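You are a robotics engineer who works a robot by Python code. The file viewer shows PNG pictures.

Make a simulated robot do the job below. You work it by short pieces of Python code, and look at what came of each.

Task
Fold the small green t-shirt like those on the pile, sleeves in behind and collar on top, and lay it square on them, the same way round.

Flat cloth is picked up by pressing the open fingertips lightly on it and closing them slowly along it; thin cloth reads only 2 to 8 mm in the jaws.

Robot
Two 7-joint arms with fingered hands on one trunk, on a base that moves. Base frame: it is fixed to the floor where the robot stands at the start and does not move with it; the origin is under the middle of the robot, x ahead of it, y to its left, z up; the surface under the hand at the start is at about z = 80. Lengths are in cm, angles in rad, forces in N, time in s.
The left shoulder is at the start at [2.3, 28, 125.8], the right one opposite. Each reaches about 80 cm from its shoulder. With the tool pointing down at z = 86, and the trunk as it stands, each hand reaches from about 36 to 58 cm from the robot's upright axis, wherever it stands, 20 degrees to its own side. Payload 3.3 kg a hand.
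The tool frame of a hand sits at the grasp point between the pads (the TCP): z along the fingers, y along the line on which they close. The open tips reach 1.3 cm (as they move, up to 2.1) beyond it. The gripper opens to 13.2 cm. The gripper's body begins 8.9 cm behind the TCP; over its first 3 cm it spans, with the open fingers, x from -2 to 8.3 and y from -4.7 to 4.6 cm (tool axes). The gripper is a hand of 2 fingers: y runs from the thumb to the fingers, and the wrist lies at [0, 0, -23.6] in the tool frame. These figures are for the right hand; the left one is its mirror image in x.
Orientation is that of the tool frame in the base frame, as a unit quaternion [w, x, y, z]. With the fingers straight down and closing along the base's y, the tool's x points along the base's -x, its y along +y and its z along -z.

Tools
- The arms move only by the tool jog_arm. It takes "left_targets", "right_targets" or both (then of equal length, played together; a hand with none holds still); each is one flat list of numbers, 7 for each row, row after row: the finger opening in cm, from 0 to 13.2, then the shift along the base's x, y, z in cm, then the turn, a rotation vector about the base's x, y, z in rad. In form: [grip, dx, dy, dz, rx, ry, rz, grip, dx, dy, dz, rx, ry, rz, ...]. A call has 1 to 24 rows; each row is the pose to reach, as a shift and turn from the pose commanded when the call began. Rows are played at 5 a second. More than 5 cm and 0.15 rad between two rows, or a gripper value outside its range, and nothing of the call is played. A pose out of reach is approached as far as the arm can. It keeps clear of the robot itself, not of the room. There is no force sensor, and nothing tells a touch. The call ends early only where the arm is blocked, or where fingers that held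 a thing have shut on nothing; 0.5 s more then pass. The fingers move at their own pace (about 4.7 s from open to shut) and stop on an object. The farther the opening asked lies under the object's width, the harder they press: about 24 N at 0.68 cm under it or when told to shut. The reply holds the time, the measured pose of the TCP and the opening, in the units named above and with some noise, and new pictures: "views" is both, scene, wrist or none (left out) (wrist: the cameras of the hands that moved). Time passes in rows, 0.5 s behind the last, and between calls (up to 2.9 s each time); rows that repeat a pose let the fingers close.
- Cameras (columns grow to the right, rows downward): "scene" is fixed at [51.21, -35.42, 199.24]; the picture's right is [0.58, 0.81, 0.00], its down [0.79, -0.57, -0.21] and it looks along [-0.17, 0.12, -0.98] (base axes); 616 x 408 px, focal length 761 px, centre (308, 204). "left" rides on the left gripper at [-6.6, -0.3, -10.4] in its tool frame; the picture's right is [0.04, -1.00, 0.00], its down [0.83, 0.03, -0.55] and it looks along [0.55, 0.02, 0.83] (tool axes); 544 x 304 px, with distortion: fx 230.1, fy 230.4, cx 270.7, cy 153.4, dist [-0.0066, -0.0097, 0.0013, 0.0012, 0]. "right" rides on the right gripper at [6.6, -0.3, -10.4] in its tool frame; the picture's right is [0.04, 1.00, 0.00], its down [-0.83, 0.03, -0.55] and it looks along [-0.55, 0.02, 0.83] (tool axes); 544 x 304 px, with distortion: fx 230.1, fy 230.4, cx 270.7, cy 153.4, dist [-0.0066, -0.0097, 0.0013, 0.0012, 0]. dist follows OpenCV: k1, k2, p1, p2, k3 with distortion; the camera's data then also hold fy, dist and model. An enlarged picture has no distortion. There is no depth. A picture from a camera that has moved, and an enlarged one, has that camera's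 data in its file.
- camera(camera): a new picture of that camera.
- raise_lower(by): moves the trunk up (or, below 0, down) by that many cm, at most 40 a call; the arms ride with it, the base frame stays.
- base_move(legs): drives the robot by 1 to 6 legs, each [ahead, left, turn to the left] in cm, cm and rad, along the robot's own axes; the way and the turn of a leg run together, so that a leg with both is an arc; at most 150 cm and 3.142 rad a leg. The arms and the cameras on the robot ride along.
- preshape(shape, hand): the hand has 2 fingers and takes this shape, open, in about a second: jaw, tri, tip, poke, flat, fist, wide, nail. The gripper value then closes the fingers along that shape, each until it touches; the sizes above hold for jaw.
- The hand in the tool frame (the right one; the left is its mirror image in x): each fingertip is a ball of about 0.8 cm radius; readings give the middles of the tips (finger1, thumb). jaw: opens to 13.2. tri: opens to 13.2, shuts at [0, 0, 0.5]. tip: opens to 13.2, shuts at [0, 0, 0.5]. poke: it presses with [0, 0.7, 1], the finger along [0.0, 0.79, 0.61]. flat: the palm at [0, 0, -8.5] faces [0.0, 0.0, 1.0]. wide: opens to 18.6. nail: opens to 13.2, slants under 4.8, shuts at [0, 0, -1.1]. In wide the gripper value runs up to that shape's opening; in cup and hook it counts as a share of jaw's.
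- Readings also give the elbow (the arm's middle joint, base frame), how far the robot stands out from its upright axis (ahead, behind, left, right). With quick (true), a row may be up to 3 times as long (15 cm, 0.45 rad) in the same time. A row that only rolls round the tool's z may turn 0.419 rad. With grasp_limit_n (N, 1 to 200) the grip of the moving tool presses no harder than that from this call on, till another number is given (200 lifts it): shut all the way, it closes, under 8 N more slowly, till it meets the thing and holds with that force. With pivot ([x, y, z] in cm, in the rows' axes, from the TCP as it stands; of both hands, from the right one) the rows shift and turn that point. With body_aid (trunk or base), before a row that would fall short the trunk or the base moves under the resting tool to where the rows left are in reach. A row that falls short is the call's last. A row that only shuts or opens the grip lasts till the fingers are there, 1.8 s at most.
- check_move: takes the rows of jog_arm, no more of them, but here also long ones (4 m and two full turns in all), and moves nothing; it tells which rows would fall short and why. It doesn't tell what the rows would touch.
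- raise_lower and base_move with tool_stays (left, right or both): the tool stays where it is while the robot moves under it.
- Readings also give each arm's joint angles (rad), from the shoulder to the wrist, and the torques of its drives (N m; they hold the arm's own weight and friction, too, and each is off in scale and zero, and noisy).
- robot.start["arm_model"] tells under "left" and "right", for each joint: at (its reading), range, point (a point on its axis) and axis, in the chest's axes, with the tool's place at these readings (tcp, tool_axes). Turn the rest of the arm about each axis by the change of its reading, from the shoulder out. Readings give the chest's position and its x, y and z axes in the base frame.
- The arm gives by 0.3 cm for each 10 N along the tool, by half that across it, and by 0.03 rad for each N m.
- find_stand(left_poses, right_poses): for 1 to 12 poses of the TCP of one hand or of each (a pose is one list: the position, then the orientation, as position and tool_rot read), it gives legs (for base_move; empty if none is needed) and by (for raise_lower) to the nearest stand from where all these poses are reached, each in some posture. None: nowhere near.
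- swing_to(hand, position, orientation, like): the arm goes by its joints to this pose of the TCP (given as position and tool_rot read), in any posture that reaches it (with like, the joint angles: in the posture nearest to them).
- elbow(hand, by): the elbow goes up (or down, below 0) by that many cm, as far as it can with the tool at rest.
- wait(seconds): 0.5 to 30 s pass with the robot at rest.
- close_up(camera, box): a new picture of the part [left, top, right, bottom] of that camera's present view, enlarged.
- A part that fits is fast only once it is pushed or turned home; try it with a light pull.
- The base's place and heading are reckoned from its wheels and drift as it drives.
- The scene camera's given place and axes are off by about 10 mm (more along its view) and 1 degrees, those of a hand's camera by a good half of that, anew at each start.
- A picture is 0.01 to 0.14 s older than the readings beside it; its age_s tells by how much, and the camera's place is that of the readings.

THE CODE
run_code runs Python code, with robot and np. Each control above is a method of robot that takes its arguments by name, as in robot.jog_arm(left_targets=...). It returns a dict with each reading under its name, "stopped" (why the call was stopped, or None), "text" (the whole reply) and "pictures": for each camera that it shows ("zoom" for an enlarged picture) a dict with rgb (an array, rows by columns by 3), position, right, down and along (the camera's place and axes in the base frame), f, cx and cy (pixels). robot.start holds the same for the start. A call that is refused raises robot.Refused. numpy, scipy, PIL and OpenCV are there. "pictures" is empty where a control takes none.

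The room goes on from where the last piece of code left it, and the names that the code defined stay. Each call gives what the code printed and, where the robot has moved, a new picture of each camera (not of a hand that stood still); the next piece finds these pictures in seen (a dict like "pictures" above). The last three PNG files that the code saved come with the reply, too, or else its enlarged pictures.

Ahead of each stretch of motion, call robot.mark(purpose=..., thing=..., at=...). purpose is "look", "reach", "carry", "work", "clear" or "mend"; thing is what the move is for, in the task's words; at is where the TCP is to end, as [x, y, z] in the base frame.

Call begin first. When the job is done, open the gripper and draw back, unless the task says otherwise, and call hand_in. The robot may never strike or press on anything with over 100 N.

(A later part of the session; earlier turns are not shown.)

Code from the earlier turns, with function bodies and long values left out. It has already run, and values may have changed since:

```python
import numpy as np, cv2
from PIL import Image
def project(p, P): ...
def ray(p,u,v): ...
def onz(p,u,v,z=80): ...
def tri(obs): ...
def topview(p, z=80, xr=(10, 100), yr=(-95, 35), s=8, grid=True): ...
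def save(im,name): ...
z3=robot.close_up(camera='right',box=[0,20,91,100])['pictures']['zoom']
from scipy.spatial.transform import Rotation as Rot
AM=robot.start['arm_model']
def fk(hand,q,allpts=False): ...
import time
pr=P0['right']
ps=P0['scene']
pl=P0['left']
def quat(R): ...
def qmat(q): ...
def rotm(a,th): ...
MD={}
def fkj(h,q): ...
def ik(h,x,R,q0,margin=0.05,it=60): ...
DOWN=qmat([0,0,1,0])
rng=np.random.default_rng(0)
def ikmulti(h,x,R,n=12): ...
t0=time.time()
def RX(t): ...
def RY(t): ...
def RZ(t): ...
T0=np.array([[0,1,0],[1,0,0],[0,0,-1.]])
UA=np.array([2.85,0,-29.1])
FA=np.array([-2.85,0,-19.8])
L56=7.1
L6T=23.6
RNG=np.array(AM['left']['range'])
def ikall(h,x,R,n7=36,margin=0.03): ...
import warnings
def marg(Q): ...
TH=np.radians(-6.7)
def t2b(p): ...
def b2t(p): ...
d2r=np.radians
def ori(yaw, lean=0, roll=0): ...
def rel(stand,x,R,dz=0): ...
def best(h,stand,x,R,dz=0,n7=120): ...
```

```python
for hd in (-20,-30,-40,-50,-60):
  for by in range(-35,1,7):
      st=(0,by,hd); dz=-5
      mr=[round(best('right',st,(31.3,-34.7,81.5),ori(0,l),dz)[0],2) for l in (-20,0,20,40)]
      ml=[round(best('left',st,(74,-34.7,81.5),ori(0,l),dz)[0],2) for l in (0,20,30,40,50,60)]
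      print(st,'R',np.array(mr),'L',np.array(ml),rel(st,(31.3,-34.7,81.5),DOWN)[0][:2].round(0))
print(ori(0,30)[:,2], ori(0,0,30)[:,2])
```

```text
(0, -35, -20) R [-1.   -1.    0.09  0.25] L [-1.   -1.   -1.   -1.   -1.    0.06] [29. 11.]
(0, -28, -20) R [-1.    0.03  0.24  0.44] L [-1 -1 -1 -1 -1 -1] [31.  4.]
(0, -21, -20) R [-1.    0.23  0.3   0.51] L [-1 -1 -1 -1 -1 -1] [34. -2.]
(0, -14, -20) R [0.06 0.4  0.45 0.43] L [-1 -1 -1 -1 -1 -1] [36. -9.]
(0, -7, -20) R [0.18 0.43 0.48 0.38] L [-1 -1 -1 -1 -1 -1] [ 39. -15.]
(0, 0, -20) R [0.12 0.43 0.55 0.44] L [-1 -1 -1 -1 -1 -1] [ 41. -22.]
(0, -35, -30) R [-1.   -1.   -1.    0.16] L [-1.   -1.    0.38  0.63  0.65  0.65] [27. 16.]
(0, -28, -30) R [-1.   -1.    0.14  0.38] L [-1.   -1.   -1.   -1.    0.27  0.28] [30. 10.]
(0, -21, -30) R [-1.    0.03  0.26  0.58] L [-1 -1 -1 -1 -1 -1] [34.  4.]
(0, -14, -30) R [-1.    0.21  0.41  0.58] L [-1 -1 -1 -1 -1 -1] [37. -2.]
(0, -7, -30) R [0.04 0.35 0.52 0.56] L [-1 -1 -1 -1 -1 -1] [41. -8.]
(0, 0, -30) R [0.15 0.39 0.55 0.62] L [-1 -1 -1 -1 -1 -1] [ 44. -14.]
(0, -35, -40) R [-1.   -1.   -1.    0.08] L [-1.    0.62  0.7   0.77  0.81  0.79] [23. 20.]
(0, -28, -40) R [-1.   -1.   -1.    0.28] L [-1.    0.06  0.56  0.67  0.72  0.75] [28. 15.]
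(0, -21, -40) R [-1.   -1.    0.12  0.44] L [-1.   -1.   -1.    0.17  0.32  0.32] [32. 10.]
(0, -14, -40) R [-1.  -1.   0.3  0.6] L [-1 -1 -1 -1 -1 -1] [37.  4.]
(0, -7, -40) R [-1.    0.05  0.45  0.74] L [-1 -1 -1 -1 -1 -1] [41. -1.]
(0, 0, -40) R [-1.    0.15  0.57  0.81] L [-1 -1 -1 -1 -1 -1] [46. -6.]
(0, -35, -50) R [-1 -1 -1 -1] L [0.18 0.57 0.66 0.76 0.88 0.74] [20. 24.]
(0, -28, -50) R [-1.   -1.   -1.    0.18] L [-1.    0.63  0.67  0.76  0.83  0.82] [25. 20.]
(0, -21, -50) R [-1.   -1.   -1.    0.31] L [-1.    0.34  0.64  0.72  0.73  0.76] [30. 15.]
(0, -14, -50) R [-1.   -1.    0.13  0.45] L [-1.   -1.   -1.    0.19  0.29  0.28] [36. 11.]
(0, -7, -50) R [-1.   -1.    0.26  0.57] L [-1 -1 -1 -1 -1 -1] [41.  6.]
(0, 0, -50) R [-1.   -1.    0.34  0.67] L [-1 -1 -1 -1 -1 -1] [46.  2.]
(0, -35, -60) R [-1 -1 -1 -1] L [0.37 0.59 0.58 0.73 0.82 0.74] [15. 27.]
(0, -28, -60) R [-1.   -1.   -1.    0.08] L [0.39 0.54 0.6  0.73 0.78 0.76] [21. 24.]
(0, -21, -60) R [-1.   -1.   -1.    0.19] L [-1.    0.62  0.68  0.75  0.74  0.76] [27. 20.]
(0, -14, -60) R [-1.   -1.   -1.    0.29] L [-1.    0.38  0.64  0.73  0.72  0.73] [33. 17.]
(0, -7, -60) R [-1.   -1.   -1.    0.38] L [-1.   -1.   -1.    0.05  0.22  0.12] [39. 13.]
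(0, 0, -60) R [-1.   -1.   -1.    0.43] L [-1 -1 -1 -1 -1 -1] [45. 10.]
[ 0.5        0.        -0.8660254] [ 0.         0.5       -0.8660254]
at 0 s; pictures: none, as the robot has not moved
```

```python
for hd in (-25,-35,-45,-55):
  for by in range(-38,-10,5):
      st=(0,by,hd); dz=-5
      mr=[round(best('right',st,(31,-34.7,81.5),ori(90,l),dz)[0],2) for l in (0,15,25,35)]
      ml=[round(best('left',st,(73.5,-34.7,81.5),ori(0,l),dz)[0],2) for l in (20,30,40,50)]
      print(st,'R',np.array(mr),'L',np.array(ml),rel(st,(31.3,-34.7,81.5),DOWN)[0][:2].round(0))
```

```text
(0, -38, -25) R [-1.   -1.   -1.    0.17] L [-1.    0.24  0.56  0.63] [27. 16.]
(0, -33, -25) R [-1.    0.03  0.19  0.32] L [-1.   -1.    0.19  0.4 ] [29. 12.]
(0, -28, -25) R [-1.    0.2   0.34  0.45] L [-1 -1 -1 -1] [31.  7.]
(0, -23, -25) R [0.09 0.33 0.46 0.56] L [-1 -1 -1 -1] [33.  3.]
(0, -18, -25) R [0.22 0.44 0.57 0.66] L [-1 -1 -1 -1] [35. -2.]
(0, -13, -25) R [0.34 0.54 0.57 0.65] L [-1 -1 -1 -1] [37. -6.]
(0, -38, -35) R [-1 -1 -1 -1] L [0.54 0.71 0.74 0.78] [23. 21.]
(0, -33, -35) R [-1.   -1.   -1.    0.06] L [0.23 0.62 0.68 0.78] [26. 17.]
(0, -28, -35) R [-1.   -1.    0.08  0.18] L [-1.    0.27  0.54  0.59] [29. 12.]
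(0, -23, -35) R [-1.    0.08  0.2   0.28] L [-1.  -1.  -1.   0.2] [32.  8.]
(0, -18, -35) R [-1.    0.2   0.29  0.35] L [-1 -1 -1 -1] [35.  4.]
(0, -13, -35) R [0.12 0.29 0.36 0.4 ] L [-1 -1 -1 -1] [38.  0.]
(0, -38, -45) R [-1 -1 -1 -1] L [0.59 0.65 0.77 0.88] [19. 24.]
(0, -33, -45) R [-1 -1 -1 -1] L [0.62 0.66 0.77 0.83] [23. 21.]
(0, -28, -45) R [-1 -1 -1 -1] L [0.59 0.69 0.75 0.78] [27. 17.]
(0, -23, -45) R [-1 -1 -1 -1] L [0.15 0.56 0.67 0.68] [30. 14.]
(0, -18, -45) R [-1 -1 -1 -1] L [-1.   -1.    0.34  0.4 ] [34. 10.]
(0, -13, -45) R [-1.   -1.   -1.    0.05] L [-1 -1 -1 -1] [37.  7.]
(0, -38, -55) R [-1 -1 -1 -1] L [0.56 0.6  0.74 0.83] [15. 28.]
(0, -33, -55) R [-1 -1 -1 -1] L [0.51 0.61 0.75 0.85] [19. 25.]
(0, -28, -55) R [-1 -1 -1 -1] L [0.56 0.64 0.75 0.78] [23. 22.]
(0, -23, -55) R [-1 -1 -1 -1] L [0.62 0.68 0.75 0.77] [27. 19.]
(0, -18, -55) R [-1 -1 -1 -1] L [0.47 0.69 0.74 0.75] [31. 16.]
(0, -13, -55) R [-1 -1 -1 -1] L [-1.    0.32  0.49  0.5 ] [35. 13.]
at 0 s; pictures: none, as the robot has not moved
```

```python
def keyset(phi,FR,L=42.5):
    a=np.array([np.cos(d2r(phi)),np.sin(d2r(phi)),0]); n=np.array([a[1],-a[0],0]); FR=np.array([*FR,0.]); FL=FR+L*a; Z=np.array([0,0,1.])
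    H=FR-2.5*a
    return [('Rtop','right',FR+36*n+119*Z,ori(phi+90,-55)),('Ltop','left',FL+36*n+119*Z,ori(phi,5,-50)),
            ('Rend','right',FR+82.5*Z,ori(phi+90,-40)),('Lend','left',FL+82.5*Z,ori(phi,0,-35)),
            ('Rhem','right',H+3*a+27*n+81.5*Z,ori(phi+90,-25)),('Lslv','left',H+36.5*a+36*n+81.5*Z,ori(phi-90,45)),
            ('Rhem2','right',H+3*a+15*n+83*Z,ori(phi+90,-45)),('Lslv2','left',H+36.5*a+6*n+83*Z,ori(phi-90,35))]
for dz in (0,-5,-10):
    for st in [(1,-31,-29),(2,-32,-27),(2,-30,-30)]:
        print(dz,st,[round(float(best('right',st,(31,-34.7,81.5),ori(90,l),dz)[0]),2) for l in (25,35)],[round(float(best('left',st,(73.5,-34.7,81.5),ori(0,l),dz)[0]),2) for l in (35,40,45,50)])
for dz in (0,-5,-10):
  for phi,FR,st in [(70,(24,-47),(1,-17,-20)),(80,(26,-46),(1,-20,-10)),(90,(30,-46),(1,-24,0)),(80,(28,-46),(2,-20,-10))]:
    print(dz,phi,FR,st,{k:round(float(best(h,st,x,R,dz)[0]),2) for k,h,x,R in keyset(phi,FR)})
```

```text
0 (1, -31, -29) [0.15, 0.26] [-1.0, -1.0, 0.16, 0.21]
0 (2, -32, -27) [0.2, 0.31] [-1.0, 0.14, 0.27, 0.28]
0 (2, -30, -30) [0.19, 0.29] [-1.0, 0.23, 0.31, 0.33]
-5 (1, -31, -29) [0.19, 0.3] [0.37, 0.49, 0.54, 0.55]
-5 (2, -32, -27) [0.23, 0.35] [0.43, 0.53, 0.54, 0.55]
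-5 (2, -30, -30) [0.22, 0.34] [0.48, 0.54, 0.55, 0.58]
-10 (1, -31, -29) [0.21, 0.33] [0.54, 0.57, 0.59, 0.68]
-10 (2, -32, -27) [0.24, 0.37] [0.53, 0.56, 0.63, 0.7]
-10 (2, -30, -30) [0.24, 0.36] [0.55, 0.58, 0.61, 0.68]
0 70 (24, -47) (1, -17, -20) {'Rtop': 0.57, 'Ltop': 0.49, 'Rend': 0.32, 'Lend': 0.3, 'Rhem': 0.5, 'Lslv': -1.0, 'Rhem2': 0.72, 'Lslv2': 0.52}
0 80 (26, -46) (1, -20, -10) {'Rtop': 0.54, 'Ltop': 0.44, 'Rend': 0.26, 'Lend': 0.24, 'Rhem': 0.63, 'Lslv': 0.13, 'Rhem2': 0.62, 'Lslv2': 0.44}
0 90 (30, -46) (1, -24, 0) {'Rtop': 0.55, 'Ltop': 0.46, 'Rend': 0.25, 'Lend': 0.25, 'Rhem': 0.62, 'Lslv': 0.08, 'Rhem2': 0.61, 'Lslv2': 0.43}
0 80 (28, -46) (2, -20, -10) {'Rtop': 0.54, 'Ltop': 0.45, 'Rend': 0.27, 'Lend': 0.26, 'Rhem': 0.59, 'Lslv': -1.0, 'Rhem2': 0.66, 'Lslv2': 0.47}
-5 70 (24, -47) (1, -17, -20) {'Rtop': 0.54, 'Ltop': 0.46, 'Rend': 0.13, 'Lend': 0.12, 'Rhem': 0.58, 'Lslv': 0.18, 'Rhem2': 0.6, 'Lslv2': 0.36}
-5 80 (26, -46) (1, -20, -10) {'Rtop': 0.52, 'Ltop': 0.43, 'Rend': 0.06, 'Lend': 0.05, 'Rhem': 0.57, 'Lslv': 0.42, 'Rhem2': 0.49, 'Lslv2': 0.29}
-5 90 (30, -46) (1, -24, 0) {'Rtop': 0.51, 'Ltop': 0.43, 'Rend': 0.05, 'Lend': 0.06, 'Rhem': 0.58, 'Lslv': 0.4, 'Rhem2': 0.47, 'Lslv2': 0.28}
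-5 80 (28, -46) (2, -20, -10) {'Rtop': 0.51, 'Ltop': 0.44, 'Rend': 0.08, 'Lend': 0.07, 'Rhem': 0.58, 'Lslv': 0.39, 'Rhem2': 0.52, 'Lslv2': 0.32}
-10 70 (24, -47) (1, -17, -20) {'Rtop': 0.5, 'Ltop': 0.44, 'Rend': -1.0, 'Lend': -1.0, 'Rhem': 0.52, 'Lslv': 0.41, 'Rhem2': 0.47, 'Lslv2': 0.28}
-10 80 (26, -46) (1, -20, -10) {'Rtop': 0.48, 'Ltop': 0.39, 'Rend': -1.0, 'Lend': -1.0, 'Rhem': 0.5, 'Lslv': 0.48, 'Rhem2': 0.36, 'Lslv2': 0.12}
-10 90 (30, -46) (1, -24, 0) {'Rtop': 0.49, 'Ltop': 0.38, 'Rend': -1.0, 'Lend': -1.0, 'Rhem': 0.52, 'Lslv': 0.47, 'Rhem2': 0.35, 'Lslv2': 0.11}
-10 80 (28, -46) (2, -20, -10) {'Rtop': 0.47, 'Ltop': 0.4, 'Rend': -1.0, 'Lend': -1.0, 'Rhem': 0.53, 'Lslv': 0.45, 'Rhem2': 0.4, 'Lslv2': 0.14}
at 0 s; pictures: none, as the robot has not moved
```

```python
def show(r,keys=('t','stopped','left_position','left_tool_rot','left_opening','right_position','right_tool_rot','right_opening','robot x, y, heading','chest position')):
    for k in keys:
        if k in r: print(k,r[k])
robot.mark(purpose='reach',thing='green t-shirt',at=[18.5,-50,110.5])
r=robot.base_move(legs=[[-2.0,-26,0],[1.4,-4.8,-0.62]])
print(r['text'])
```

```text
t: 3.7
left_position: [18.96, -49.84, 110.49]
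left_tool_rot: [-0.001, 0.302, 0.953, 0.001]
left_opening: 13.19
left_shape: jaw
left_fingertips: [[-0.07, 7.4, 0.46], [-0.01, -7.51, 0.46]]
left_joint angles: [2.147, -0.258, -1.56, 1.506, -1.461, 0.552, -1.342]
left_joint torques: [10.31, 4.93, 4.22, -2.03, -0.05, 0.02, 0.09]
left_elbow: [28.8, -31.1, 140.5]
right_position: [0.46, -75.23, 104.7]
right_tool_rot: [0.001, 0.303, 0.953, 0.002]
right_opening: 13.19
right_shape: jaw
right_fingertips: [[0.03, 7.36, 0.48], [0.04, -7.38, 0.46]]
right_joint angles: [-0.531, 2.264, 0.658, 2.375, -1.124, 0.382, 1.299]
right_joint torques: [6.54, 7.27, 3.29, -3.29, 0.01, 0.11, 0.13]
right_elbow: [-18.9, -79.7, 141.7]
trunk travel left (down, up): [-53.9, 22.2]
robot x, y, heading: [-1.86, -30.7, -0.613]
stands out: [37.0, 29.0, 34.0, 57.0]
chest position: [-2.02, -31.47, 125.93]
chest axes: [[0.8174, -0.5759, -0.0138], [0.5759, 0.8175, 0.0014], [0.0104, -0.0091, 0.9999]]
at 4 s; pictures: scene, right, left
```

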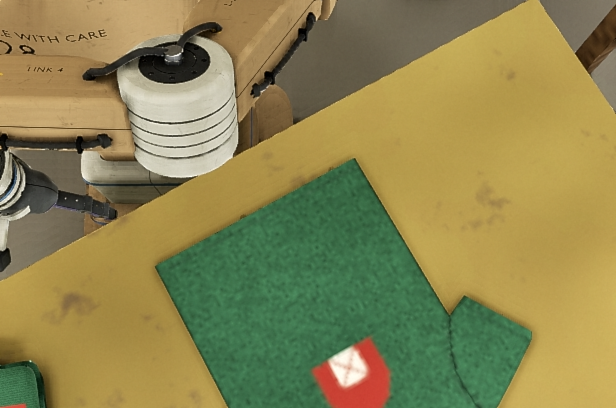

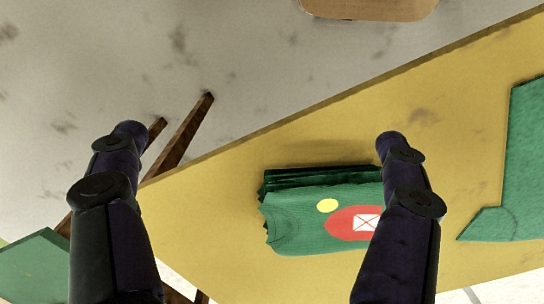

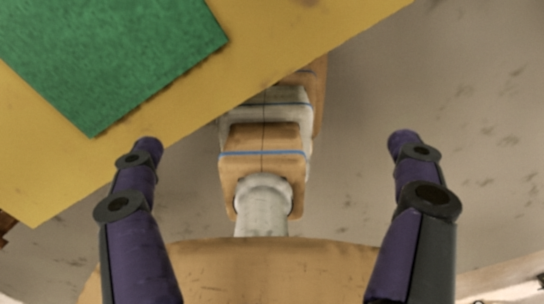

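```python
P1=dict(seen); R1=r
zp=robot.close_up(camera='right',box=[240,155,420,270])['pictures']['zoom']
zp2=robot.close_up(camera='right',box=[245,160,340,215])['pictures']['zoom']
Image.fromarray(zp['rgb']).resize((zp['rgb'].shape[1]*2,zp['rgb'].shape[0]*2),Image.LANCZOS).save('pile_zoom.png')
save(topview(zp,z=86,xr=(10,60),yr=(-110,-60),s=18),'pile_top.png')
save(topview(P1['right'],z=80.3,xr=(0,100),yr=(-135,-10),s=8),'top_r.png')
print({a:(b if a!='rgb' else b.shape) for a,b in zp.items()})
```

```text
{'position': array([ -5.19, -71.65, 115.06]), 'right': array([0.5445, 0.8387, 0.0013]), 'down': array([ 0.6981, -0.4542,  0.5535]), 'along': array([ 0.4647, -0.3005, -0.8329]), 'f': 612.0, 'cx': 113.4, 'cy': -4.0, 'age_s': 0.028, 'rgb': (307, 544, 3)}
at 4 s; pictures: pile_zoom.png, pile_top.png, top_r.png
```

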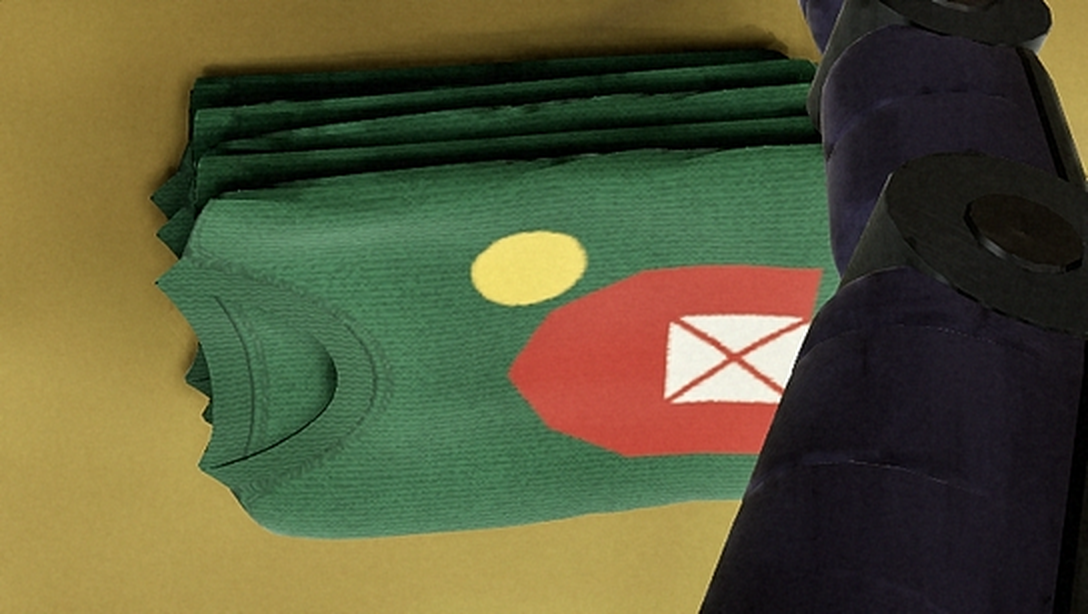

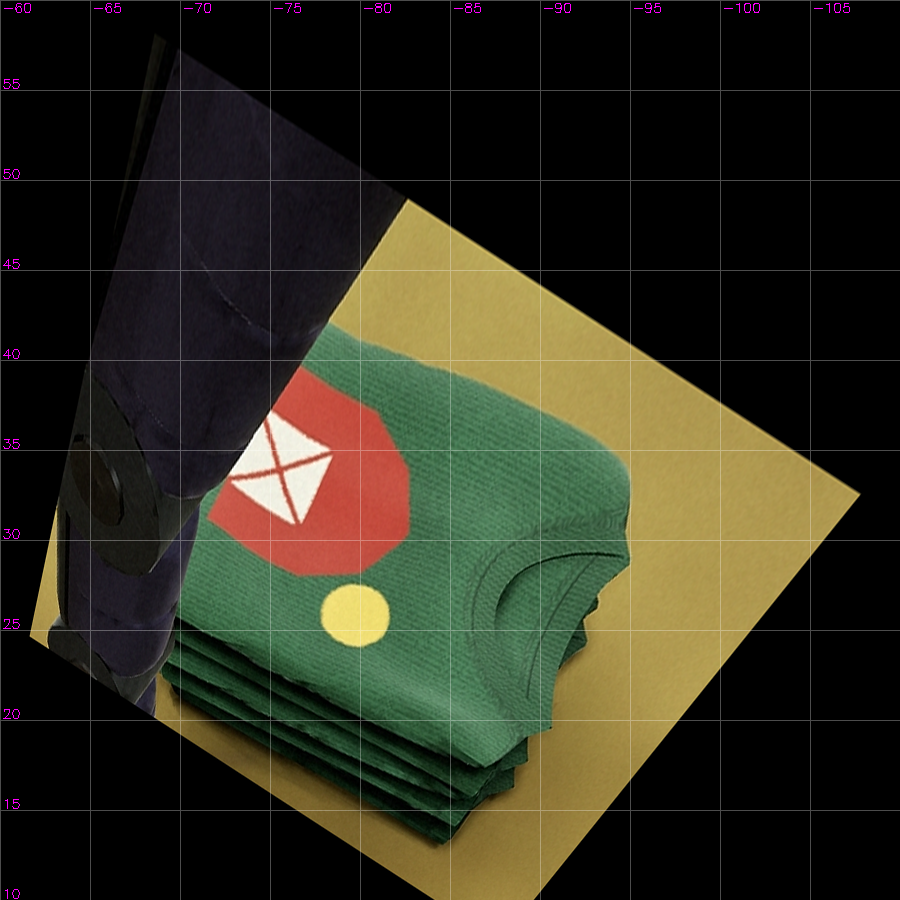

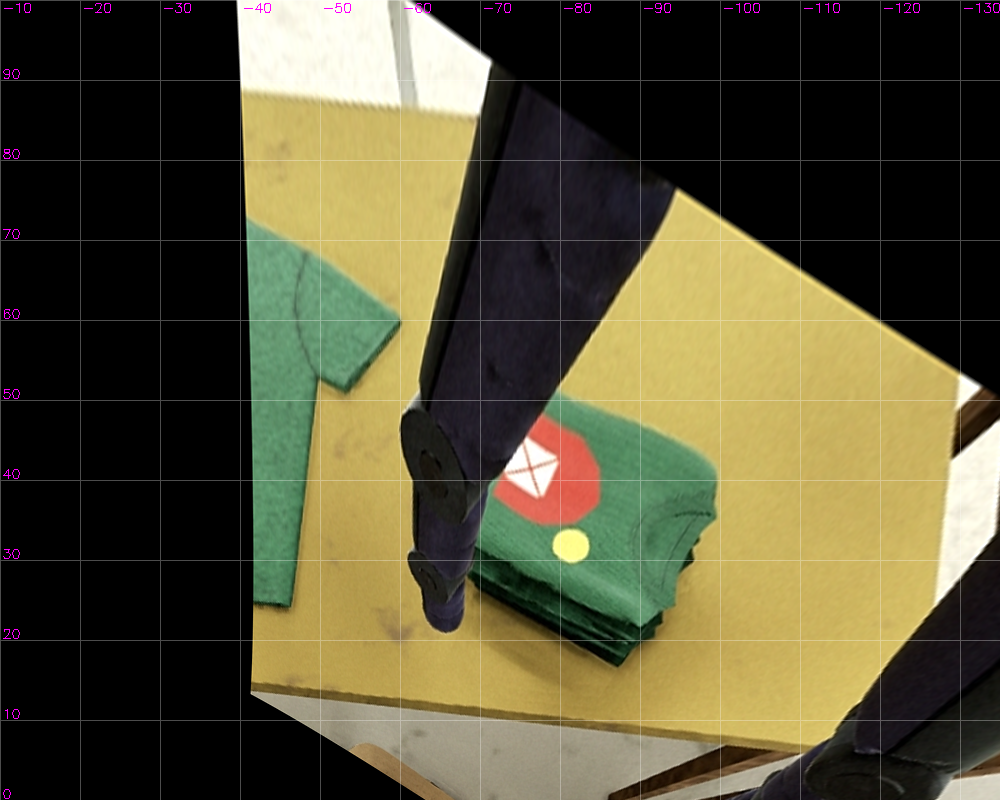

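```python
print(tri([(zp,411,134),(z3,31,272)]))
print(tri([(zp,411,134),(ps,25.7,403.3)]))
print(tri([(z3,31,272),(ps,25.7,403.3)]))
print(tri([(zp,411,134),(z3,31,272),(ps,25.7,403.3)]))
# consistency of table-level points between the two right-camera stands
print(onz(P1['right'],512.5,87.5,80.3),onz(pr,192,32.5,80.3))
print(onz(P1['right'],456,239,80.3),onz(pr,153,212.5,80.3))
def localview(p,o,ang,z,ar,br,s=20,step=5):
    # axis a (picture up) at ang deg in the base frame, b to its left (picture left)
    a=np.array([np.cos(d2r(ang)),np.sin(d2r(ang))]); b=np.array([-a[1],a[0]])
    As=np.arange(ar[1],ar[0],-1/s); Bs=np.arange(br[1],br[0],-1/s)
    A,B=np.meshgrid(As,Bs,indexing='ij')
    P=np.stack([o[0]+A*a[0]+B*b[0],o[1]+A*a[1]+B*b[1],np.full_like(A,z)],-1)
    u,v=project(p,P)
    im=np.ascontiguousarray(cv2.remap(p['rgb'],u.astype(np.float32),v.astype(np.float32),cv2.INTER_CUBIC)); ov=im.copy()
    xs=range(int(np.ceil(ar[0]/step)*step),int(ar[1])+1,step); ys=range(int(np.ceil(br[0]/step)*step),int(br[1])+1,step)
    for x in xs: r_=int(round((ar[1]-x)*s)); cv2.line(ov,(0,r_),(im.shape[1],r_),(255,255,255),1)
    for y in ys: c=int(round((br[1]-y)*s)); cv2.line(ov,(c,0),(c,im.shape[0]),(255,255,255),1)
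    im=cv2.addWeighted(im,0.72,ov,0.28,0)
    for x in xs: r_=int(round((ar[1]-x)*s)); cv2.putText(im,str(x),(2,r_-2),0,0.45,(255,0,255),1)
    for y in ys: c=int(round((br[1]-y)*s)); cv2.putText(im,str(y),(c+2,12),0,0.45,(255,0,255),1)
    return im
ims=[localview(p,(32,-81),-116,85.3,(-18,18),(-16,16),s=14) for p in (zp,pr,ps)]
save(np.hstack(ims),'pile_local.png')
save(localview(pr,(26.9,-27.6),-6.5,80.4,(-4,54),(-32,32),s=14),'shirt_local.png')
```

```text
(array([ 32.00243573, -71.44577533,  85.39827253]), [np.float64(0.005208597405387424), np.float64(0.005208597405384317)])
(array([ 31.31570525, -71.33372016,  85.88816081]), [np.float64(0.1205988708362959), np.float64(0.12059887083631231)])
(array([ 31.57671422, -71.00531152,  85.97309153]), [np.float64(0.3053025415046892), np.float64(0.3053025415046793)])
(array([ 31.5951561 , -71.27925876,  85.70638927]), [np.float64(0.16682268684648946), np.float64(0.35091389703867587), np.float64(0.3277320247396772)])
[ 24.29535306 -46.05285091  80.3       ] [ 24.85854393 -45.36155278  80.3       ]
[ 59.72835955 -59.96104425  80.3       ] [ 60.55471941 -59.24615062  80.3       ]
at 4 s; pictures: pile_local.png, shirt_local.png
```

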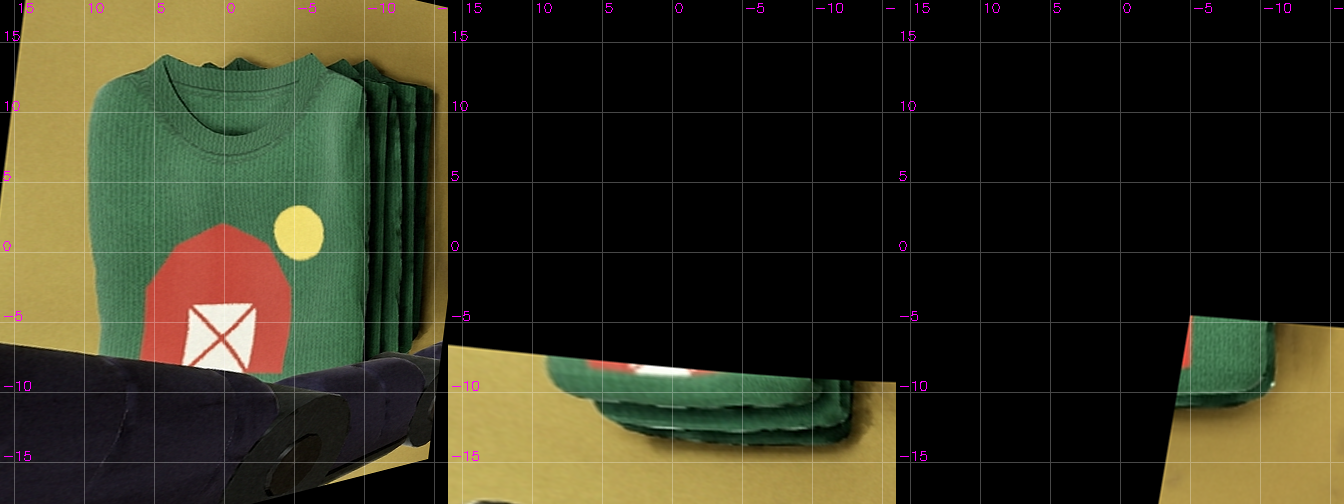

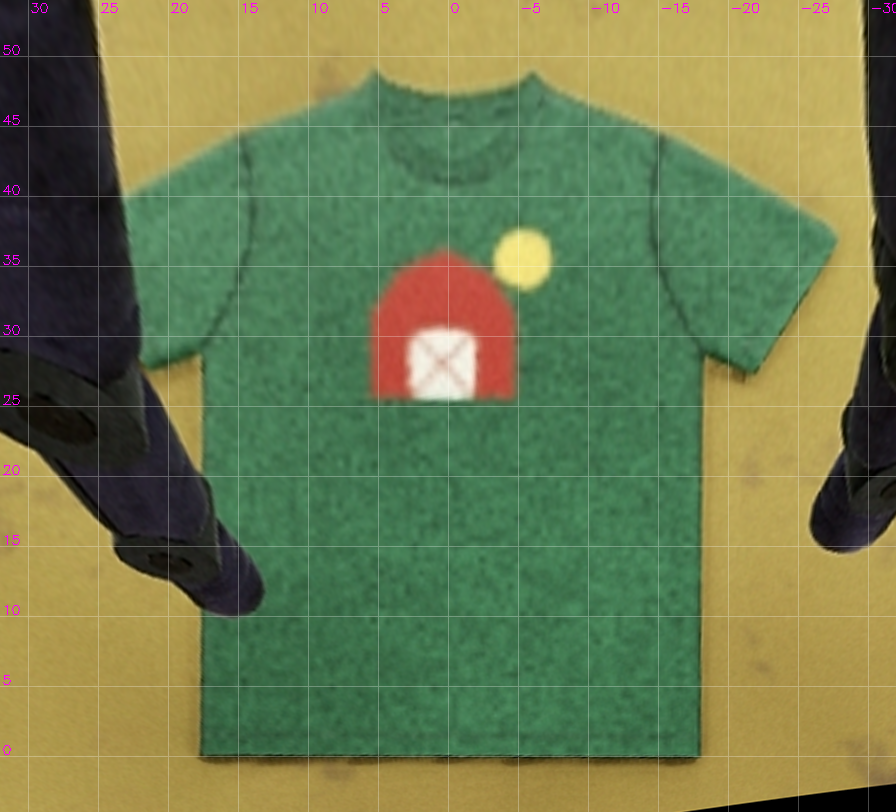

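```python
from scipy.interpolate import PchipInterpolator, CubicSpline
from scipy.spatial.transform import RotationSpline, Slerp
CMD={}
def sync(r,hands=('left','right')):
    for h in hands: CMD[h]=[np.array(r[h+'_position'],float),qmat(r[h+'_tool_rot']),CMD[h][2] if h in CMD else 13.2]
sync(R1)
def zt(op): 
    y=op/2+0.82; return -5.8+np.sqrt(7.1**2-(y-4.12)**2)
def ease(n,k=0.25):
    t=np.arange(1,n+1)/n
    v=1/(1-k)
    return np.where(t<k,v*t*t/(2*k),np.where(t>1-k,1-v*(1-t)**2/(2*k),v*(t-k/2)))
def path(h,wps,n,us=None,k=0.25,start=None):
    st=start if start is not None else CMD[h]
    W=[st]+list(wps)
    P=np.array([w[0] for w in W],float); Rs=Rot.from_matrix([w[1] for w in W]); G=np.array([w[2] for w in W],float)
    if us is None:
        d=np.maximum(np.linalg.norm(np.diff(P,axis=0),axis=1),33*(Rs[1:]*Rs[:-1].inv()).magnitude())+1e-3
        us=np.r_[0,np.cumsum(d)]/d.sum()
    else: us=np.r_[0,us]
    u=np.clip(ease(n,k) if k>0 else np.arange(1,n+1)/n,0,1)
    Pp=PchipInterpolator(us,P,axis=0)(u); Rr=Slerp(us,Rs)(u).as_matrix(); Gg=np.interp(u,us,G)
    return [[Pp[i],Rr[i],Gg[i]] for i in range(n)]
def rows(h,poses,base=None):
    p0,R0,_=base if base is not None else CMD[h]; out=[]
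    for p,R,g in poses: out+= [round(float(g),3),*np.round(p-p0,3).tolist(),*np.round(Rot.from_matrix(R@R0.T).as_rotvec(),4).tolist()]
    return out
def steps(h,poses,start=None):
    W=[start if start is not None else CMD[h]]+poses
    return round(max(np.linalg.norm(W[i+1][0]-W[i][0]) for i in range(len(poses))),2),round(max(Rot.from_matrix(W[i+1][1]@W[i][1].T).magnitude() for i in range(len(poses))),3)
def check(**kw):
    r=robot.check_move(**{h+'_targets':rows(h,p) for h,p in kw.items()}); print(r['text']); return r
LOG=[]
def jog(left=None,right=None,views='none',quiet=False,**kw):
    a={}
    if left is not None: a['left_targets']=rows('left',left)
    if right is not None: a['right_targets']=rows('right',right)
    r=robot.jog_arm(views=views,**a,**kw); LOG.append(r)
    for h,p in (('left',left),('right',right)):
        if p is not None:
            CMD[h]=[p[-1][0].copy(),p[-1][1].copy(),p[-1][2]]
            e=np.array(r[h+'_position'])-CMD[h][0]; er=Rot.from_matrix(qmat(r[h+'_tool_rot'])@CMD[h][1].T).as_rotvec()
            if not quiet: print(h,'pos',r[h+'_position'],'err',e.round(2),er.round(3),'open',r[h+'_opening'],'tips',r[h+'_fingertips'],'\n   q',r[h+'_joint angles'],'tau',r[h+'_joint torques'])
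    if r['stopped'] or 'short' in r['text']: print('!!',r['stopped'],r['text'][:700])
    return r
print('hem corners now, left cam',onz(P1['left'],93,138,80.3),onz(P1['left'],229,41.5,80.3))
print('hem corners start, left cam',onz(pl,309.5,46.5,80.3),onz(pl,515,67.5,80.3))
print('hem corners start, right cam',onz(pr,437,73.5,80.3),onz(pr,192,32.5,80.3))
SO=np.array([26.0,-28.2]); SA=-6.6   # hem centre and heading in the present frame
def sh(l,b,z=0): 
    a=d2r(SA); return np.array([SO[0]+l*np.cos(a)-b*np.sin(a),SO[1]+l*np.sin(a)+b*np.cos(a),z])
RL=ori(SA,42); RR=ori(SA+90,33)
preL=sh(43.8,-9.7,88)-RL[:,2]*3; preR=sh(1.5,-9.7,88)-RR[:,2]*3
print(preL,preR)
up=np.array([0,0,4.])
pL=path('left',[[preL+up,RL,4.6]],22); pR=path('right',[[preR+up,RR,4.6]],22)
print(steps('left',pL),steps('right',pR))
_=check(left=pL+[[sh(43.8,-9.7,85.5),RL,4.6]],right=pR+[[sh(1.5,-9.7,85.5),RR,4.6]])
```

```text
hem corners now, left cam [ 28.06573416 -10.77458643  80.3       ] [ 24.02053134 -45.23055468  80.3       ]
hem corners start, left cam [28.38357234 -9.46357708 80.3       ] [ 23.95141982 -45.32866473  80.3       ]
hem corners start, right cam [28.89467969 -9.89135038 80.3       ] [ 24.85854393 -45.36155278  80.3       ]
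[ 66.40074841 -42.63923912  90.22943448] [ 26.18737101 -39.63121031  90.5160117 ]
(np.float64(3.07), 0.053) (np.float64(2.73), 0.128)
right hand would fall short: row 12, 13, 14, 15, 16, 17, 18, 19, 20, 21, 22, 23 (row 12: joint 1, 2 at its end (1 is at the shoulder); short by 2.9 cm and 0.122 rad; the last pose is in reach with the trunk moved by -5.0 cm; with body_aid the robot looks for a place from which the rows are in reach)
left fingertips at the last pose, as now bent (base frame): [[69.5, -35.4, 85.1], [67.8, -50.2, 85.1]]
right fingertips at the last pose, as now bent (base frame): [[19.0, -36.7, 85.0], [33.7, -38.4, 85.1]]
at 4 s; pictures: scene
```

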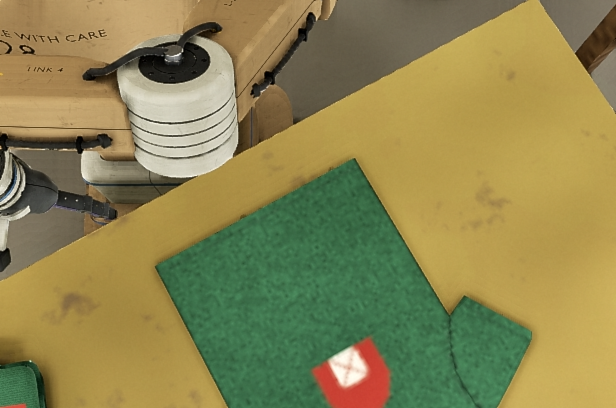

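```python
def chestrel(r,x,R,dz=0):
    C=np.array(r['chest axes']).T; c=np.array(r['chest position'])+[0,0,dz]
    return C.T@(np.array(x)-c),C.T@R
print(R1['chest axes'])
x,R,_,_,_=fkj('right',np.array(R1['right_joint angles']))
for C in (np.array(R1['chest axes']),np.array(R1['chest axes']).T): print(C@x+R1['chest position'],R1['right_position'])
```

```text
[[0.8174, -0.5759, -0.0138], [0.5759, 0.8175, 0.0014], [0.0104, -0.0091, 0.9999]]
[ 40.40042525 -43.70343889 105.70410347] [0.46, -75.23, 104.7]
[  0.45407818 -75.06536182 104.68101337] [0.46, -75.23, 104.7]
at 4 s; pictures: none, as the robot has not moved
```

```python
np.set_printoptions(suppress=True,linewidth=160)
def sols(r,h,x,R,dz=0,n7=200):
    xr,Rr=chestrel(r,x,R,dz); return ikall(h,xr,Rr,n7)
def listsols(r,h,x,R,dz=0,every=3):
    Q=sols(r,h,x,R,dz)
    C=np.array(r['chest axes']).T
    for q in Q[np.argsort(Q[:,0])][::every]:
        P=fkj(h,q)[3]; print(q.round(2),'m',round(marg(q[None])[0],2),'elbow(chest)',P[3].round(0),'wrist',P[5].round(0))
    return Q
Q=listsols(R1,'right',preR,RR,-4)
print()
Q=listsols(R1,'right',sh(1.5,-9.7,81.8),RR,-4)
print()
Q=listsols(R1,'left',sh(43,-9.7,81.8),RL,-4)
```

```text
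[ 1.21 -0.06 -1.23  1.39 -1.4  -0.07 -0.73] m 0.06 elbow(chest) [ 29. -23.  -9.] wrist [ 34.  -2. -11.]
[ 1.33 -0.03 -1.43  1.45 -1.22  0.07 -0.64] m 0.25 elbow(chest) [ 30. -24.  -7.] wrist [ 34.  -2. -11.]
[ 1.44 -0.02 -1.6   1.49 -1.05  0.17 -0.55] m 0.39 elbow(chest) [ 31. -25.  -4.] wrist [ 34.  -2. -11.]
[ 1.55 -0.02 -1.75  1.53 -0.88  0.25 -0.46] m 0.38 elbow(chest) [ 31. -25.  -1.] wrist [ 34.  -2. -11.]
[ 1.64 -0.04 -1.9   1.56 -0.71  0.31 -0.37] m 0.36 elbow(chest) [ 31. -24.   1.] wrist [ 34.  -2. -11.]
[ 1.73 -0.07 -2.03  1.58 -0.55  0.35 -0.28] m 0.33 elbow(chest) [ 31. -23.   3.] wrist [ 34.  -2. -11.]
[ 1.81 -0.11 -2.16  1.59 -0.38  0.38 -0.19] m 0.29 elbow(chest) [ 30. -22.   5.] wrist [ 34.  -2. -11.]
[ 1.88 -0.16 -2.28  1.6  -0.21  0.4  -0.1 ] m 0.24 elbow(chest) [ 29. -21.   7.] wrist [ 34.  -2. -11.]
[ 1.95 -0.22 -2.4   1.61 -0.04  0.4  -0.01] m 0.17 elbow(chest) [ 29. -20.   8.] wrist [ 34.  -2. -11.]
[ 2.01 -0.29 -2.52  1.61  0.13  0.4   0.07] m 0.05 elbow(chest) [ 28. -18.   9.] wrist [ 34.  -2. -11.]

[ 0.9  -0.17 -1.05  1.09 -1.42 -0.39 -1.12] m 0.05 elbow(chest) [ 25. -20. -16.] wrist [ 33.  -0. -20.]
[ 0.99 -0.14 -1.22  1.14 -1.32 -0.24 -1.03] m 0.15 elbow(chest) [ 26. -21. -15.] wrist [ 33.  -0. -20.]
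[ 1.07 -0.11 -1.38  1.19 -1.21 -0.11 -0.94] m 0.26 elbow(chest) [ 27. -22. -13.] wrist [ 33.  -0. -20.]
[ 1.16 -0.1  -1.53  1.23 -1.1  -0.01 -0.85] m 0.3 elbow(chest) [ 28. -22. -12.] wrist [ 33.  -0. -20.]
[ 1.23 -0.1  -1.67  1.27 -0.98  0.08 -0.76] m 0.3 elbow(chest) [ 29. -22. -10.] wrist [ 33.  -0. -20.]
[ 1.31 -0.1  -1.8   1.3  -0.86  0.15 -0.67] m 0.3 elbow(chest) [ 29. -22.  -8.] wrist [ 33.  -0. -20.]
[ 1.38 -0.12 -1.92  1.33 -0.74  0.21 -0.58] m 0.28 elbow(chest) [ 30. -22.  -6.] wrist [ 33.  -0. -20.]
[ 1.45 -0.14 -2.03  1.36 -0.61  0.25 -0.49] m 0.26 elbow(chest) [ 30. -21.  -5.] wrist [ 33.  -0. -20.]
[ 1.51 -0.17 -2.14  1.38 -0.48  0.29 -0.4 ] m 0.23 elbow(chest) [ 30. -21.  -3.] wrist [ 33.  -0. -20.]
[ 1.57 -0.21 -2.25  1.39 -0.35  0.31 -0.31] m 0.19 elbow(chest) [ 30. -20.  -2.] wrist [ 33.  -0. -20.]
[ 1.62 -0.25 -2.36  1.4  -0.22  0.33 -0.22] m 0.15 elbow(chest) [ 30. -19.  -1.] wrist [ 33.  -0. -20.]
[ 1.67 -0.3  -2.46  1.41 -0.09  0.34 -0.13] m 0.1 elbow(chest) [ 29. -18.   0.] wrist [ 33.  -0. -20.]

[ 0.76  0.02 -0.43  0.83  0.45 -0.99  2.02] m 0.42 elbow(chest) [ 24.  28. -19.] wrist [ 50.  23. -22.]
[ 0.76 -0.   -0.4   0.82  0.49 -0.96  1.96] m 0.4 elbow(chest) [ 24.  27. -19.] wrist [ 50.  23. -22.]
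[ 0.76 -0.02 -0.36  0.81  0.52 -0.94  1.9 ] m 0.38 elbow(chest) [ 24.  26. -19.] wrist [ 50.  23. -22.]
[ 0.76 -0.05 -0.32  0.8   0.55 -0.92  1.84] m 0.36 elbow(chest) [ 24.  26. -19.] wrist [ 50.  23. -22.]
[ 0.77  0.07 -0.51  0.85  0.35 -1.02  2.17] m 0.47 elbow(chest) [ 24.  29. -19.] wrist [ 50.  23. -22.]
[ 0.77 -0.08 -0.25  0.78  0.6  -0.88  1.75] m 0.32 elbow(chest) [ 24.  25. -19.] wrist [ 50.  23. -22.]
[ 0.77  0.1  -0.56  0.87  0.29 -1.04  2.26] m 0.5 elbow(chest) [ 24.  29. -19.] wrist [ 50.  23. -22.]
[ 0.78  0.12 -0.59  0.87  0.25 -1.05  2.31] m 0.52 elbow(chest) [ 24.  30. -19.] wrist [ 50.  23. -22.]
[ 0.78 -0.13 -0.15  0.76  0.65 -0.82  1.63] m 0.28 elbow(chest) [ 24.  24. -19.] wrist [ 50.  23. -22.]
[ 0.79  0.14 -0.63  0.88  0.18 -1.06  2.4 ] m 0.54 elbow(chest) [ 24.  31. -19.] wrist [ 50.  23. -22.]
[ 0.79 -0.16 -0.07  0.74  0.69 -0.77  1.54] m 0.24 elbow(chest) [ 24.  23. -18.] wrist [ 50.  23. -22.]
[ 0.8   0.17 -0.67  0.89  0.12 -1.07  2.49] m 0.51 elbow(chest) [ 24.  31. -19.] wrist [ 50.  23. -22.]
[ 0.81 -0.19  0.02  0.72  0.72 -0.71  1.45] m 0.21 elbow(chest) [ 24.  23. -18.] wrist [ 50.  23. -22.]
[ 0.82  0.19 -0.7   0.89  0.05 -1.08  2.58] m 0.42 elbow(chest) [ 24.  32. -18.] wrist [ 50.  23. -22.]
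[ 0.83  0.2  -0.73  0.89  0.01 -1.08  2.64] m 0.36 elbow(chest) [ 25.  32. -18.] wrist [ 50.  23. -22.]
[ 0.83 -0.24  0.14  0.71  0.74 -0.63  1.33] m 0.16 elbow(chest) [ 25.  22. -17.] wrist [ 50.  23. -22.]
[ 0.85  0.22 -0.77  0.89 -0.06 -1.08  2.73] m 0.27 elbow(chest) [ 25.  33. -18.] wrist [ 50.  23. -22.]
[ 0.85 -0.27  0.25  0.7   0.76 -0.57  1.24] m 0.13 elbow(chest) [ 25.  21. -17.] wrist [ 50.  23. -22.]
[ 0.87  0.24 -0.81  0.89 -0.13 -1.07  2.82] m 0.18 elbow(chest) [ 25.  33. -17.] wrist [ 50.  23. -22.]
[ 0.88 -0.3   0.35  0.7   0.77 -0.51  1.15] m 0.1 elbow(chest) [ 25.  21. -16.] wrist [ 50.  23. -22.]
[ 0.89  0.25 -0.85  0.88 -0.2  -1.06  2.91] m 0.09 elbow(chest) [ 25.  33. -17.] wrist [ 50.  23. -22.]
[ 0.9  -0.32  0.46  0.69  0.77 -0.45  1.06] m 0.08 elbow(chest) [ 25.  20. -15.] wrist [ 50.  23. -22.]
[ 0.92 -0.34  0.54  0.7   0.77 -0.41  1.  ] m 0.06 elbow(chest) [ 26.  20. -15.] wrist [ 50.  23. -22.]
[ 0.95 -0.37  0.65  0.7   0.76 -0.34  0.91] m 0.04 elbow(chest) [ 26.  19. -14.] wrist [ 50.  23. -22.]
[ 1.04  0.29 -1.13  0.81 -0.5  -0.95 -2.91] m 0.09 elbow(chest) [ 27.  34. -14.] wrist [ 50.  23. -22.]
[ 1.08  0.29 -1.2   0.8  -0.55 -0.92 -2.82] m 0.18 elbow(chest) [ 28.  34. -13.] wrist [ 50.  23. -22.]
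[ 1.11  0.28 -1.27  0.78 -0.6  -0.88 -2.73] m 0.27 elbow(chest) [ 28.  34. -12.] wrist [ 50.  23. -22.]
[ 1.15  0.27 -1.36  0.76 -0.64 -0.84 -2.64] m 0.36 elbow(chest) [ 28.  33. -11.] wrist [ 50.  23. -22.]
[ 1.18  0.27 -1.44  0.75 -0.68 -0.79 -2.55] m 0.45 elbow(chest) [ 29.  33. -11.] wrist [ 50.  23. -22.]
[ 1.22  0.25 -1.54  0.73 -0.71 -0.73 -2.46] m 0.54 elbow(chest) [ 29.  33. -10.] wrist [ 50.  23. -22.]
[ 1.25  0.24 -1.63  0.72 -0.73 -0.68 -2.37] m 0.63 elbow(chest) [29. 32. -9.] wrist [ 50.  23. -22.]
[ 1.29  0.22 -1.73  0.71 -0.75 -0.62 -2.28] m 0.62 elbow(chest) [30. 32. -9.] wrist [ 50.  23. -22.]
[ 1.32  0.2  -1.84  0.7  -0.76 -0.55 -2.2 ] m 0.6 elbow(chest) [30. 31. -8.] wrist [ 50.  23. -22.]
[ 1.35  0.18 -1.94  0.7  -0.77 -0.49 -2.11] m 0.58 elbow(chest) [30. 31. -8.] wrist [ 50.  23. -22.]
[ 1.37  0.15 -2.05  0.69 -0.77 -0.43 -2.02] m 0.51 elbow(chest) [30. 30. -7.] wrist [ 50.  23. -22.]
[ 1.4   0.13 -2.16  0.7  -0.76 -0.37 -1.93] m 0.4 elbow(chest) [30. 29. -7.] wrist [ 50.  23. -22.]
[ 1.42  0.1  -2.27  0.71 -0.75 -0.31 -1.84] m 0.29 elbow(chest) [30. 29. -6.] wrist [ 50.  23. -22.]
[ 1.45  0.07 -2.38  0.72 -0.73 -0.25 -1.75] m 0.19 elbow(chest) [31. 28. -6.] wrist [ 50.  23. -22.]
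[ 1.47  0.05 -2.48  0.73 -0.71 -0.2  -1.66] m 0.08 elbow(chest) [31. 28. -5.] wrist [ 50.  23. -22.]
[ 1.48 -0.36  2.51  0.89 -0.02  0.15 -0.52] m 0.04 elbow(chest) [29. 19. -5.] wrist [ 50.  23. -22.]
at 4 s; pictures: none, as the robot has not moved
```

```python
robot.mark(purpose='reach',thing='green t-shirt, shoulder',at=preL.round(1).tolist())
r=robot.raise_lower(by=-4); show(r); print(r['chest axes']); sync(r); R2=r
pL=path('left',[[preL,RL,4.6]],19)
print(steps('left',pL))
c=check(left=pL)
if 'would fall short' not in c['text']:
    r=jog(left=pL); R2=r
q0=np.array(R2['right_joint angles']); q1=np.array([1.44,-0.02,-1.6,1.49,-1.05,0.17,-0.55])
C=np.array(R2['chest axes']).T
for u in np.linspace(0,1,9):
    x,R,_,P,_=fkj('right',q0+(q1-q0)*u); print((C@x+R2['chest position']).round(0),(C@R[:,2]).round(2),(C@P[3]+R2['chest position']).round(0))
```

```text
t 4.4
stopped the arm was blocked (arm near the robot's body); the commanded pose is now the measured one
left_position [18.97, -49.79, 110.45]
left_tool_rot [-0.001, 0.302, 0.953, 0.001]
left_opening 13.19
right_position [0.49, -75.21, 104.72]
right_tool_rot [0.0, 0.302, 0.953, 0.001]
right_opening 13.19
robot x, y, heading [-1.86, -30.69, -0.612]
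chest position [-2.01, -31.42, 125.92]
[[0.8181, -0.575, -0.0137], [0.575, 0.8181, 0.001], [0.0106, -0.0087, 0.9999]]
(np.float64(3.65), 0.062)
every row is in reach
left fingertips at the last pose, as now bent (base frame): [[67.5, -35.2, 89.8], [65.8, -50.0, 89.8]]
left pos [66.37, -42.49, 90.29] err [-0.03  0.15  0.06] [0.001 0.001 0.002] open 4.64 tips [[0.01, 3.14, 0.53], [0.02, -3.19, 0.48]] 
   q [1.548, 0.201, -2.162, 0.977, -0.888, -0.426, -1.785] tau [16.16, -0.51, 3.36, -1.81, 0.22, -0.37, 0.0]
[  0. -75. 105.] [ 0. -0. -1.] [-19. -80. 142.]
[  0. -79. 104.] [ 0.2   0.09 -0.98] [-27. -80. 137.]
[  1. -80. 102.] [ 0.4   0.21 -0.89] [-31. -81. 130.]
[  6. -77.  99.] [ 0.54  0.35 -0.76] [-30. -81. 121.]
[ 13. -71.  97.] [ 0.59  0.52 -0.62] [-25. -81. 115.]
[ 20. -62.  97.] [ 0.52  0.68 -0.52] [-16. -80. 111.]
[ 25. -51.  98.] [ 0.35  0.78 -0.52] [ -6. -79. 112.]
[ 26. -43.  97.] [ 0.16  0.74 -0.65] [  3. -75. 116.]
[ 26. -39.  95.] [ 0.06  0.54 -0.84] [  9. -69. 122.]
at 9 s; pictures: scene, left
```

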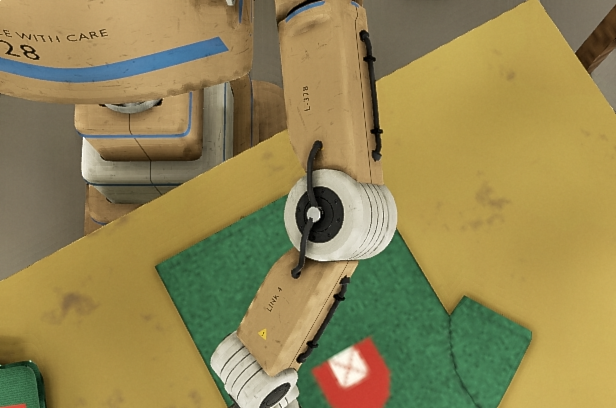

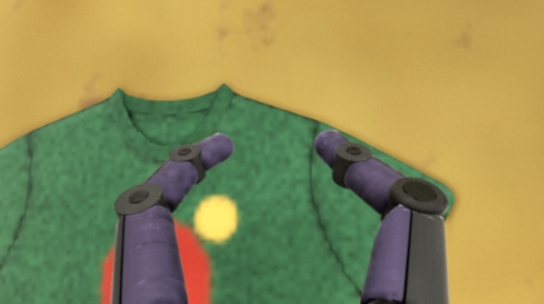

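```python
P2=dict(seen)
def zt(op): return 0.5
zL1=robot.close_up(camera='left',box=[60,50,480,290])['pictures']['zoom']
robot.mark(purpose='reach',thing='green t-shirt, shoulder',at=(preL-[0,0,4]).round(1).tolist())
r=robot.raise_lower(by=-4); show(r); print(r['chest axes']); sync(r); R3=r
if not r['stopped']:
    robot.mark(purpose='reach',thing='green t-shirt, hem',at=preR.round(1).tolist())
    r=robot.swing_to(hand='right',position=preR.round(2).tolist(),orientation=np.round(quat(RR),4).tolist(),like=[1.44,-0.02,-1.6,1.49,-1.05,0.17,-0.55])
    print(r['text']); sync(r,['right']); R3=r
```

```text
t 10.5
stopped None
left_position [66.36, -42.57, 86.3]
left_tool_rot [0.357, 0.053, 0.932, -0.02]
left_opening 4.64
right_position [0.53, -75.12, 100.74]
right_tool_rot [0.0, 0.302, 0.953, 0.001]
right_opening 13.19
robot x, y, heading [-1.86, -30.69, -0.612]
chest position [-1.79, -31.46, 121.93]
[[0.8179, -0.5749, -0.0217], [0.575, 0.8181, 0.0004], [0.0176, -0.0128, 0.9998]]
Traceback (most recent call last):
  File "code20", line 9, in <module>
    r=robot.swing_to(hand='right',position=preR.round(2).tolist(),orientation=np.round(quat(RR),4).tolist(),like=[1.44,-0.02,-1.6,1.49,-1.05,0.17,-0.55])
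Refused: it found no way there; nothing moved
at 10 s; pictures: scene, right, left, 024_zoom.png
```

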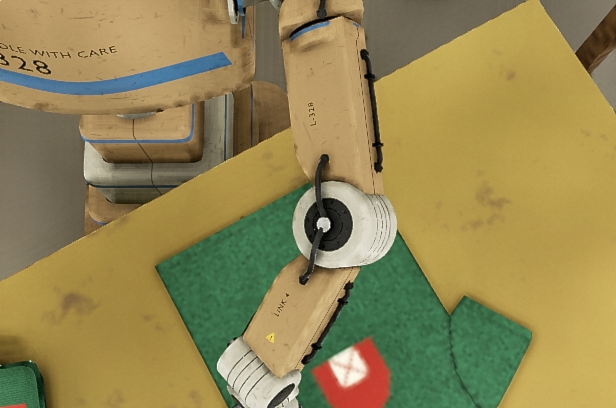

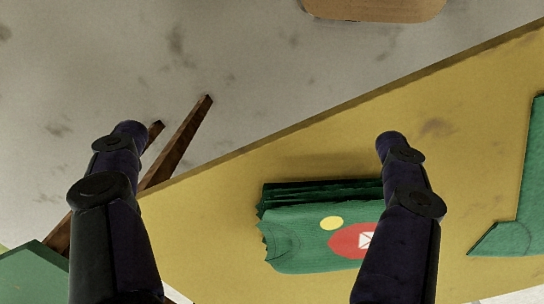

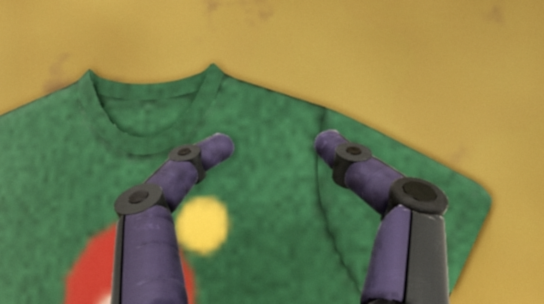

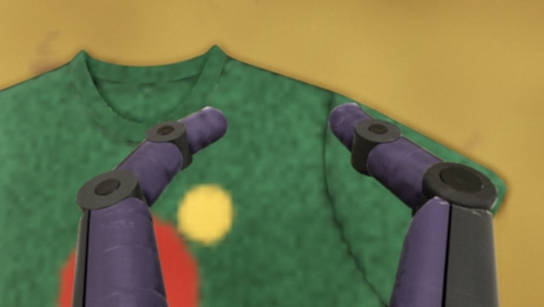

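```python
P3=dict(seen)
for lean in (33,):
    RR=ori(SA+90,lean)
    pR=path('right',[[preR,RR,4.6]],22)
    print(steps('right',pR)); _=check(right=pR)
    _=check(right=[[preR,RR,4.6]])
    _=check(right=[[sh(1.5,-9.7,81.8),RR,4.6]])
# follow the joint-space way as tool poses
C=np.array(R3['chest axes']).T; q0=np.array(R3['right_joint angles'])
ps_=[]
for u in np.linspace(0,1,23)[1:]:
    x,R,_,P,_=fkj('right',q0+(q1-q0)*u); ps_.append([C@x+R3['chest position'],C@R,4.6])
print(steps('right',ps_)); _=check(right=ps_)
```

```text
(np.float64(2.73), 0.128)
right hand would fall short: row 12, 13, 14, 15, 16, 17, 18, 19, 20, 21, 22 (row 12: joint 1, 2 at its end (1 is at the shoulder); short by 2.8 cm and 0.122 rad; another posture of the arm reaches the last pose; with body_aid the robot looks for a place from which the rows are in reach)
right fingertips at the last pose, as now bent (base frame): [[18.8, -38.4, 90.0], [33.5, -40.2, 90.0]]
right hand would fall short: row 1 (row 1: joint 1, 2 at its end (1 is at the shoulder); short by 22.6 cm and 1.065 rad; another posture of the arm reaches the last pose; with body_aid the robot looks for a place from which the rows are in reach)
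right fingertips at the last pose, as now bent (base frame): [[18.8, -38.4, 90.0], [33.5, -40.2, 90.0]]
right hand would fall short: row 1 (row 1: joint 1, 2 at its end (1 is at the shoulder); short by 28.0 cm and 1.204 rad; another posture of the arm reaches the last pose; with body_aid the robot looks for a place from which the rows are in reach)
right fingertips at the last pose, as now bent (base frame): [[19.0, -36.8, 81.3], [33.7, -38.5, 81.3]]
(np.float64(4.3), 0.208)
every row is in reach
right fingertips at the last pose, as now bent (base frame): [[18.7, -38.1, 89.7], [33.4, -39.8, 89.6]]
at 10 s; pictures: scene
```

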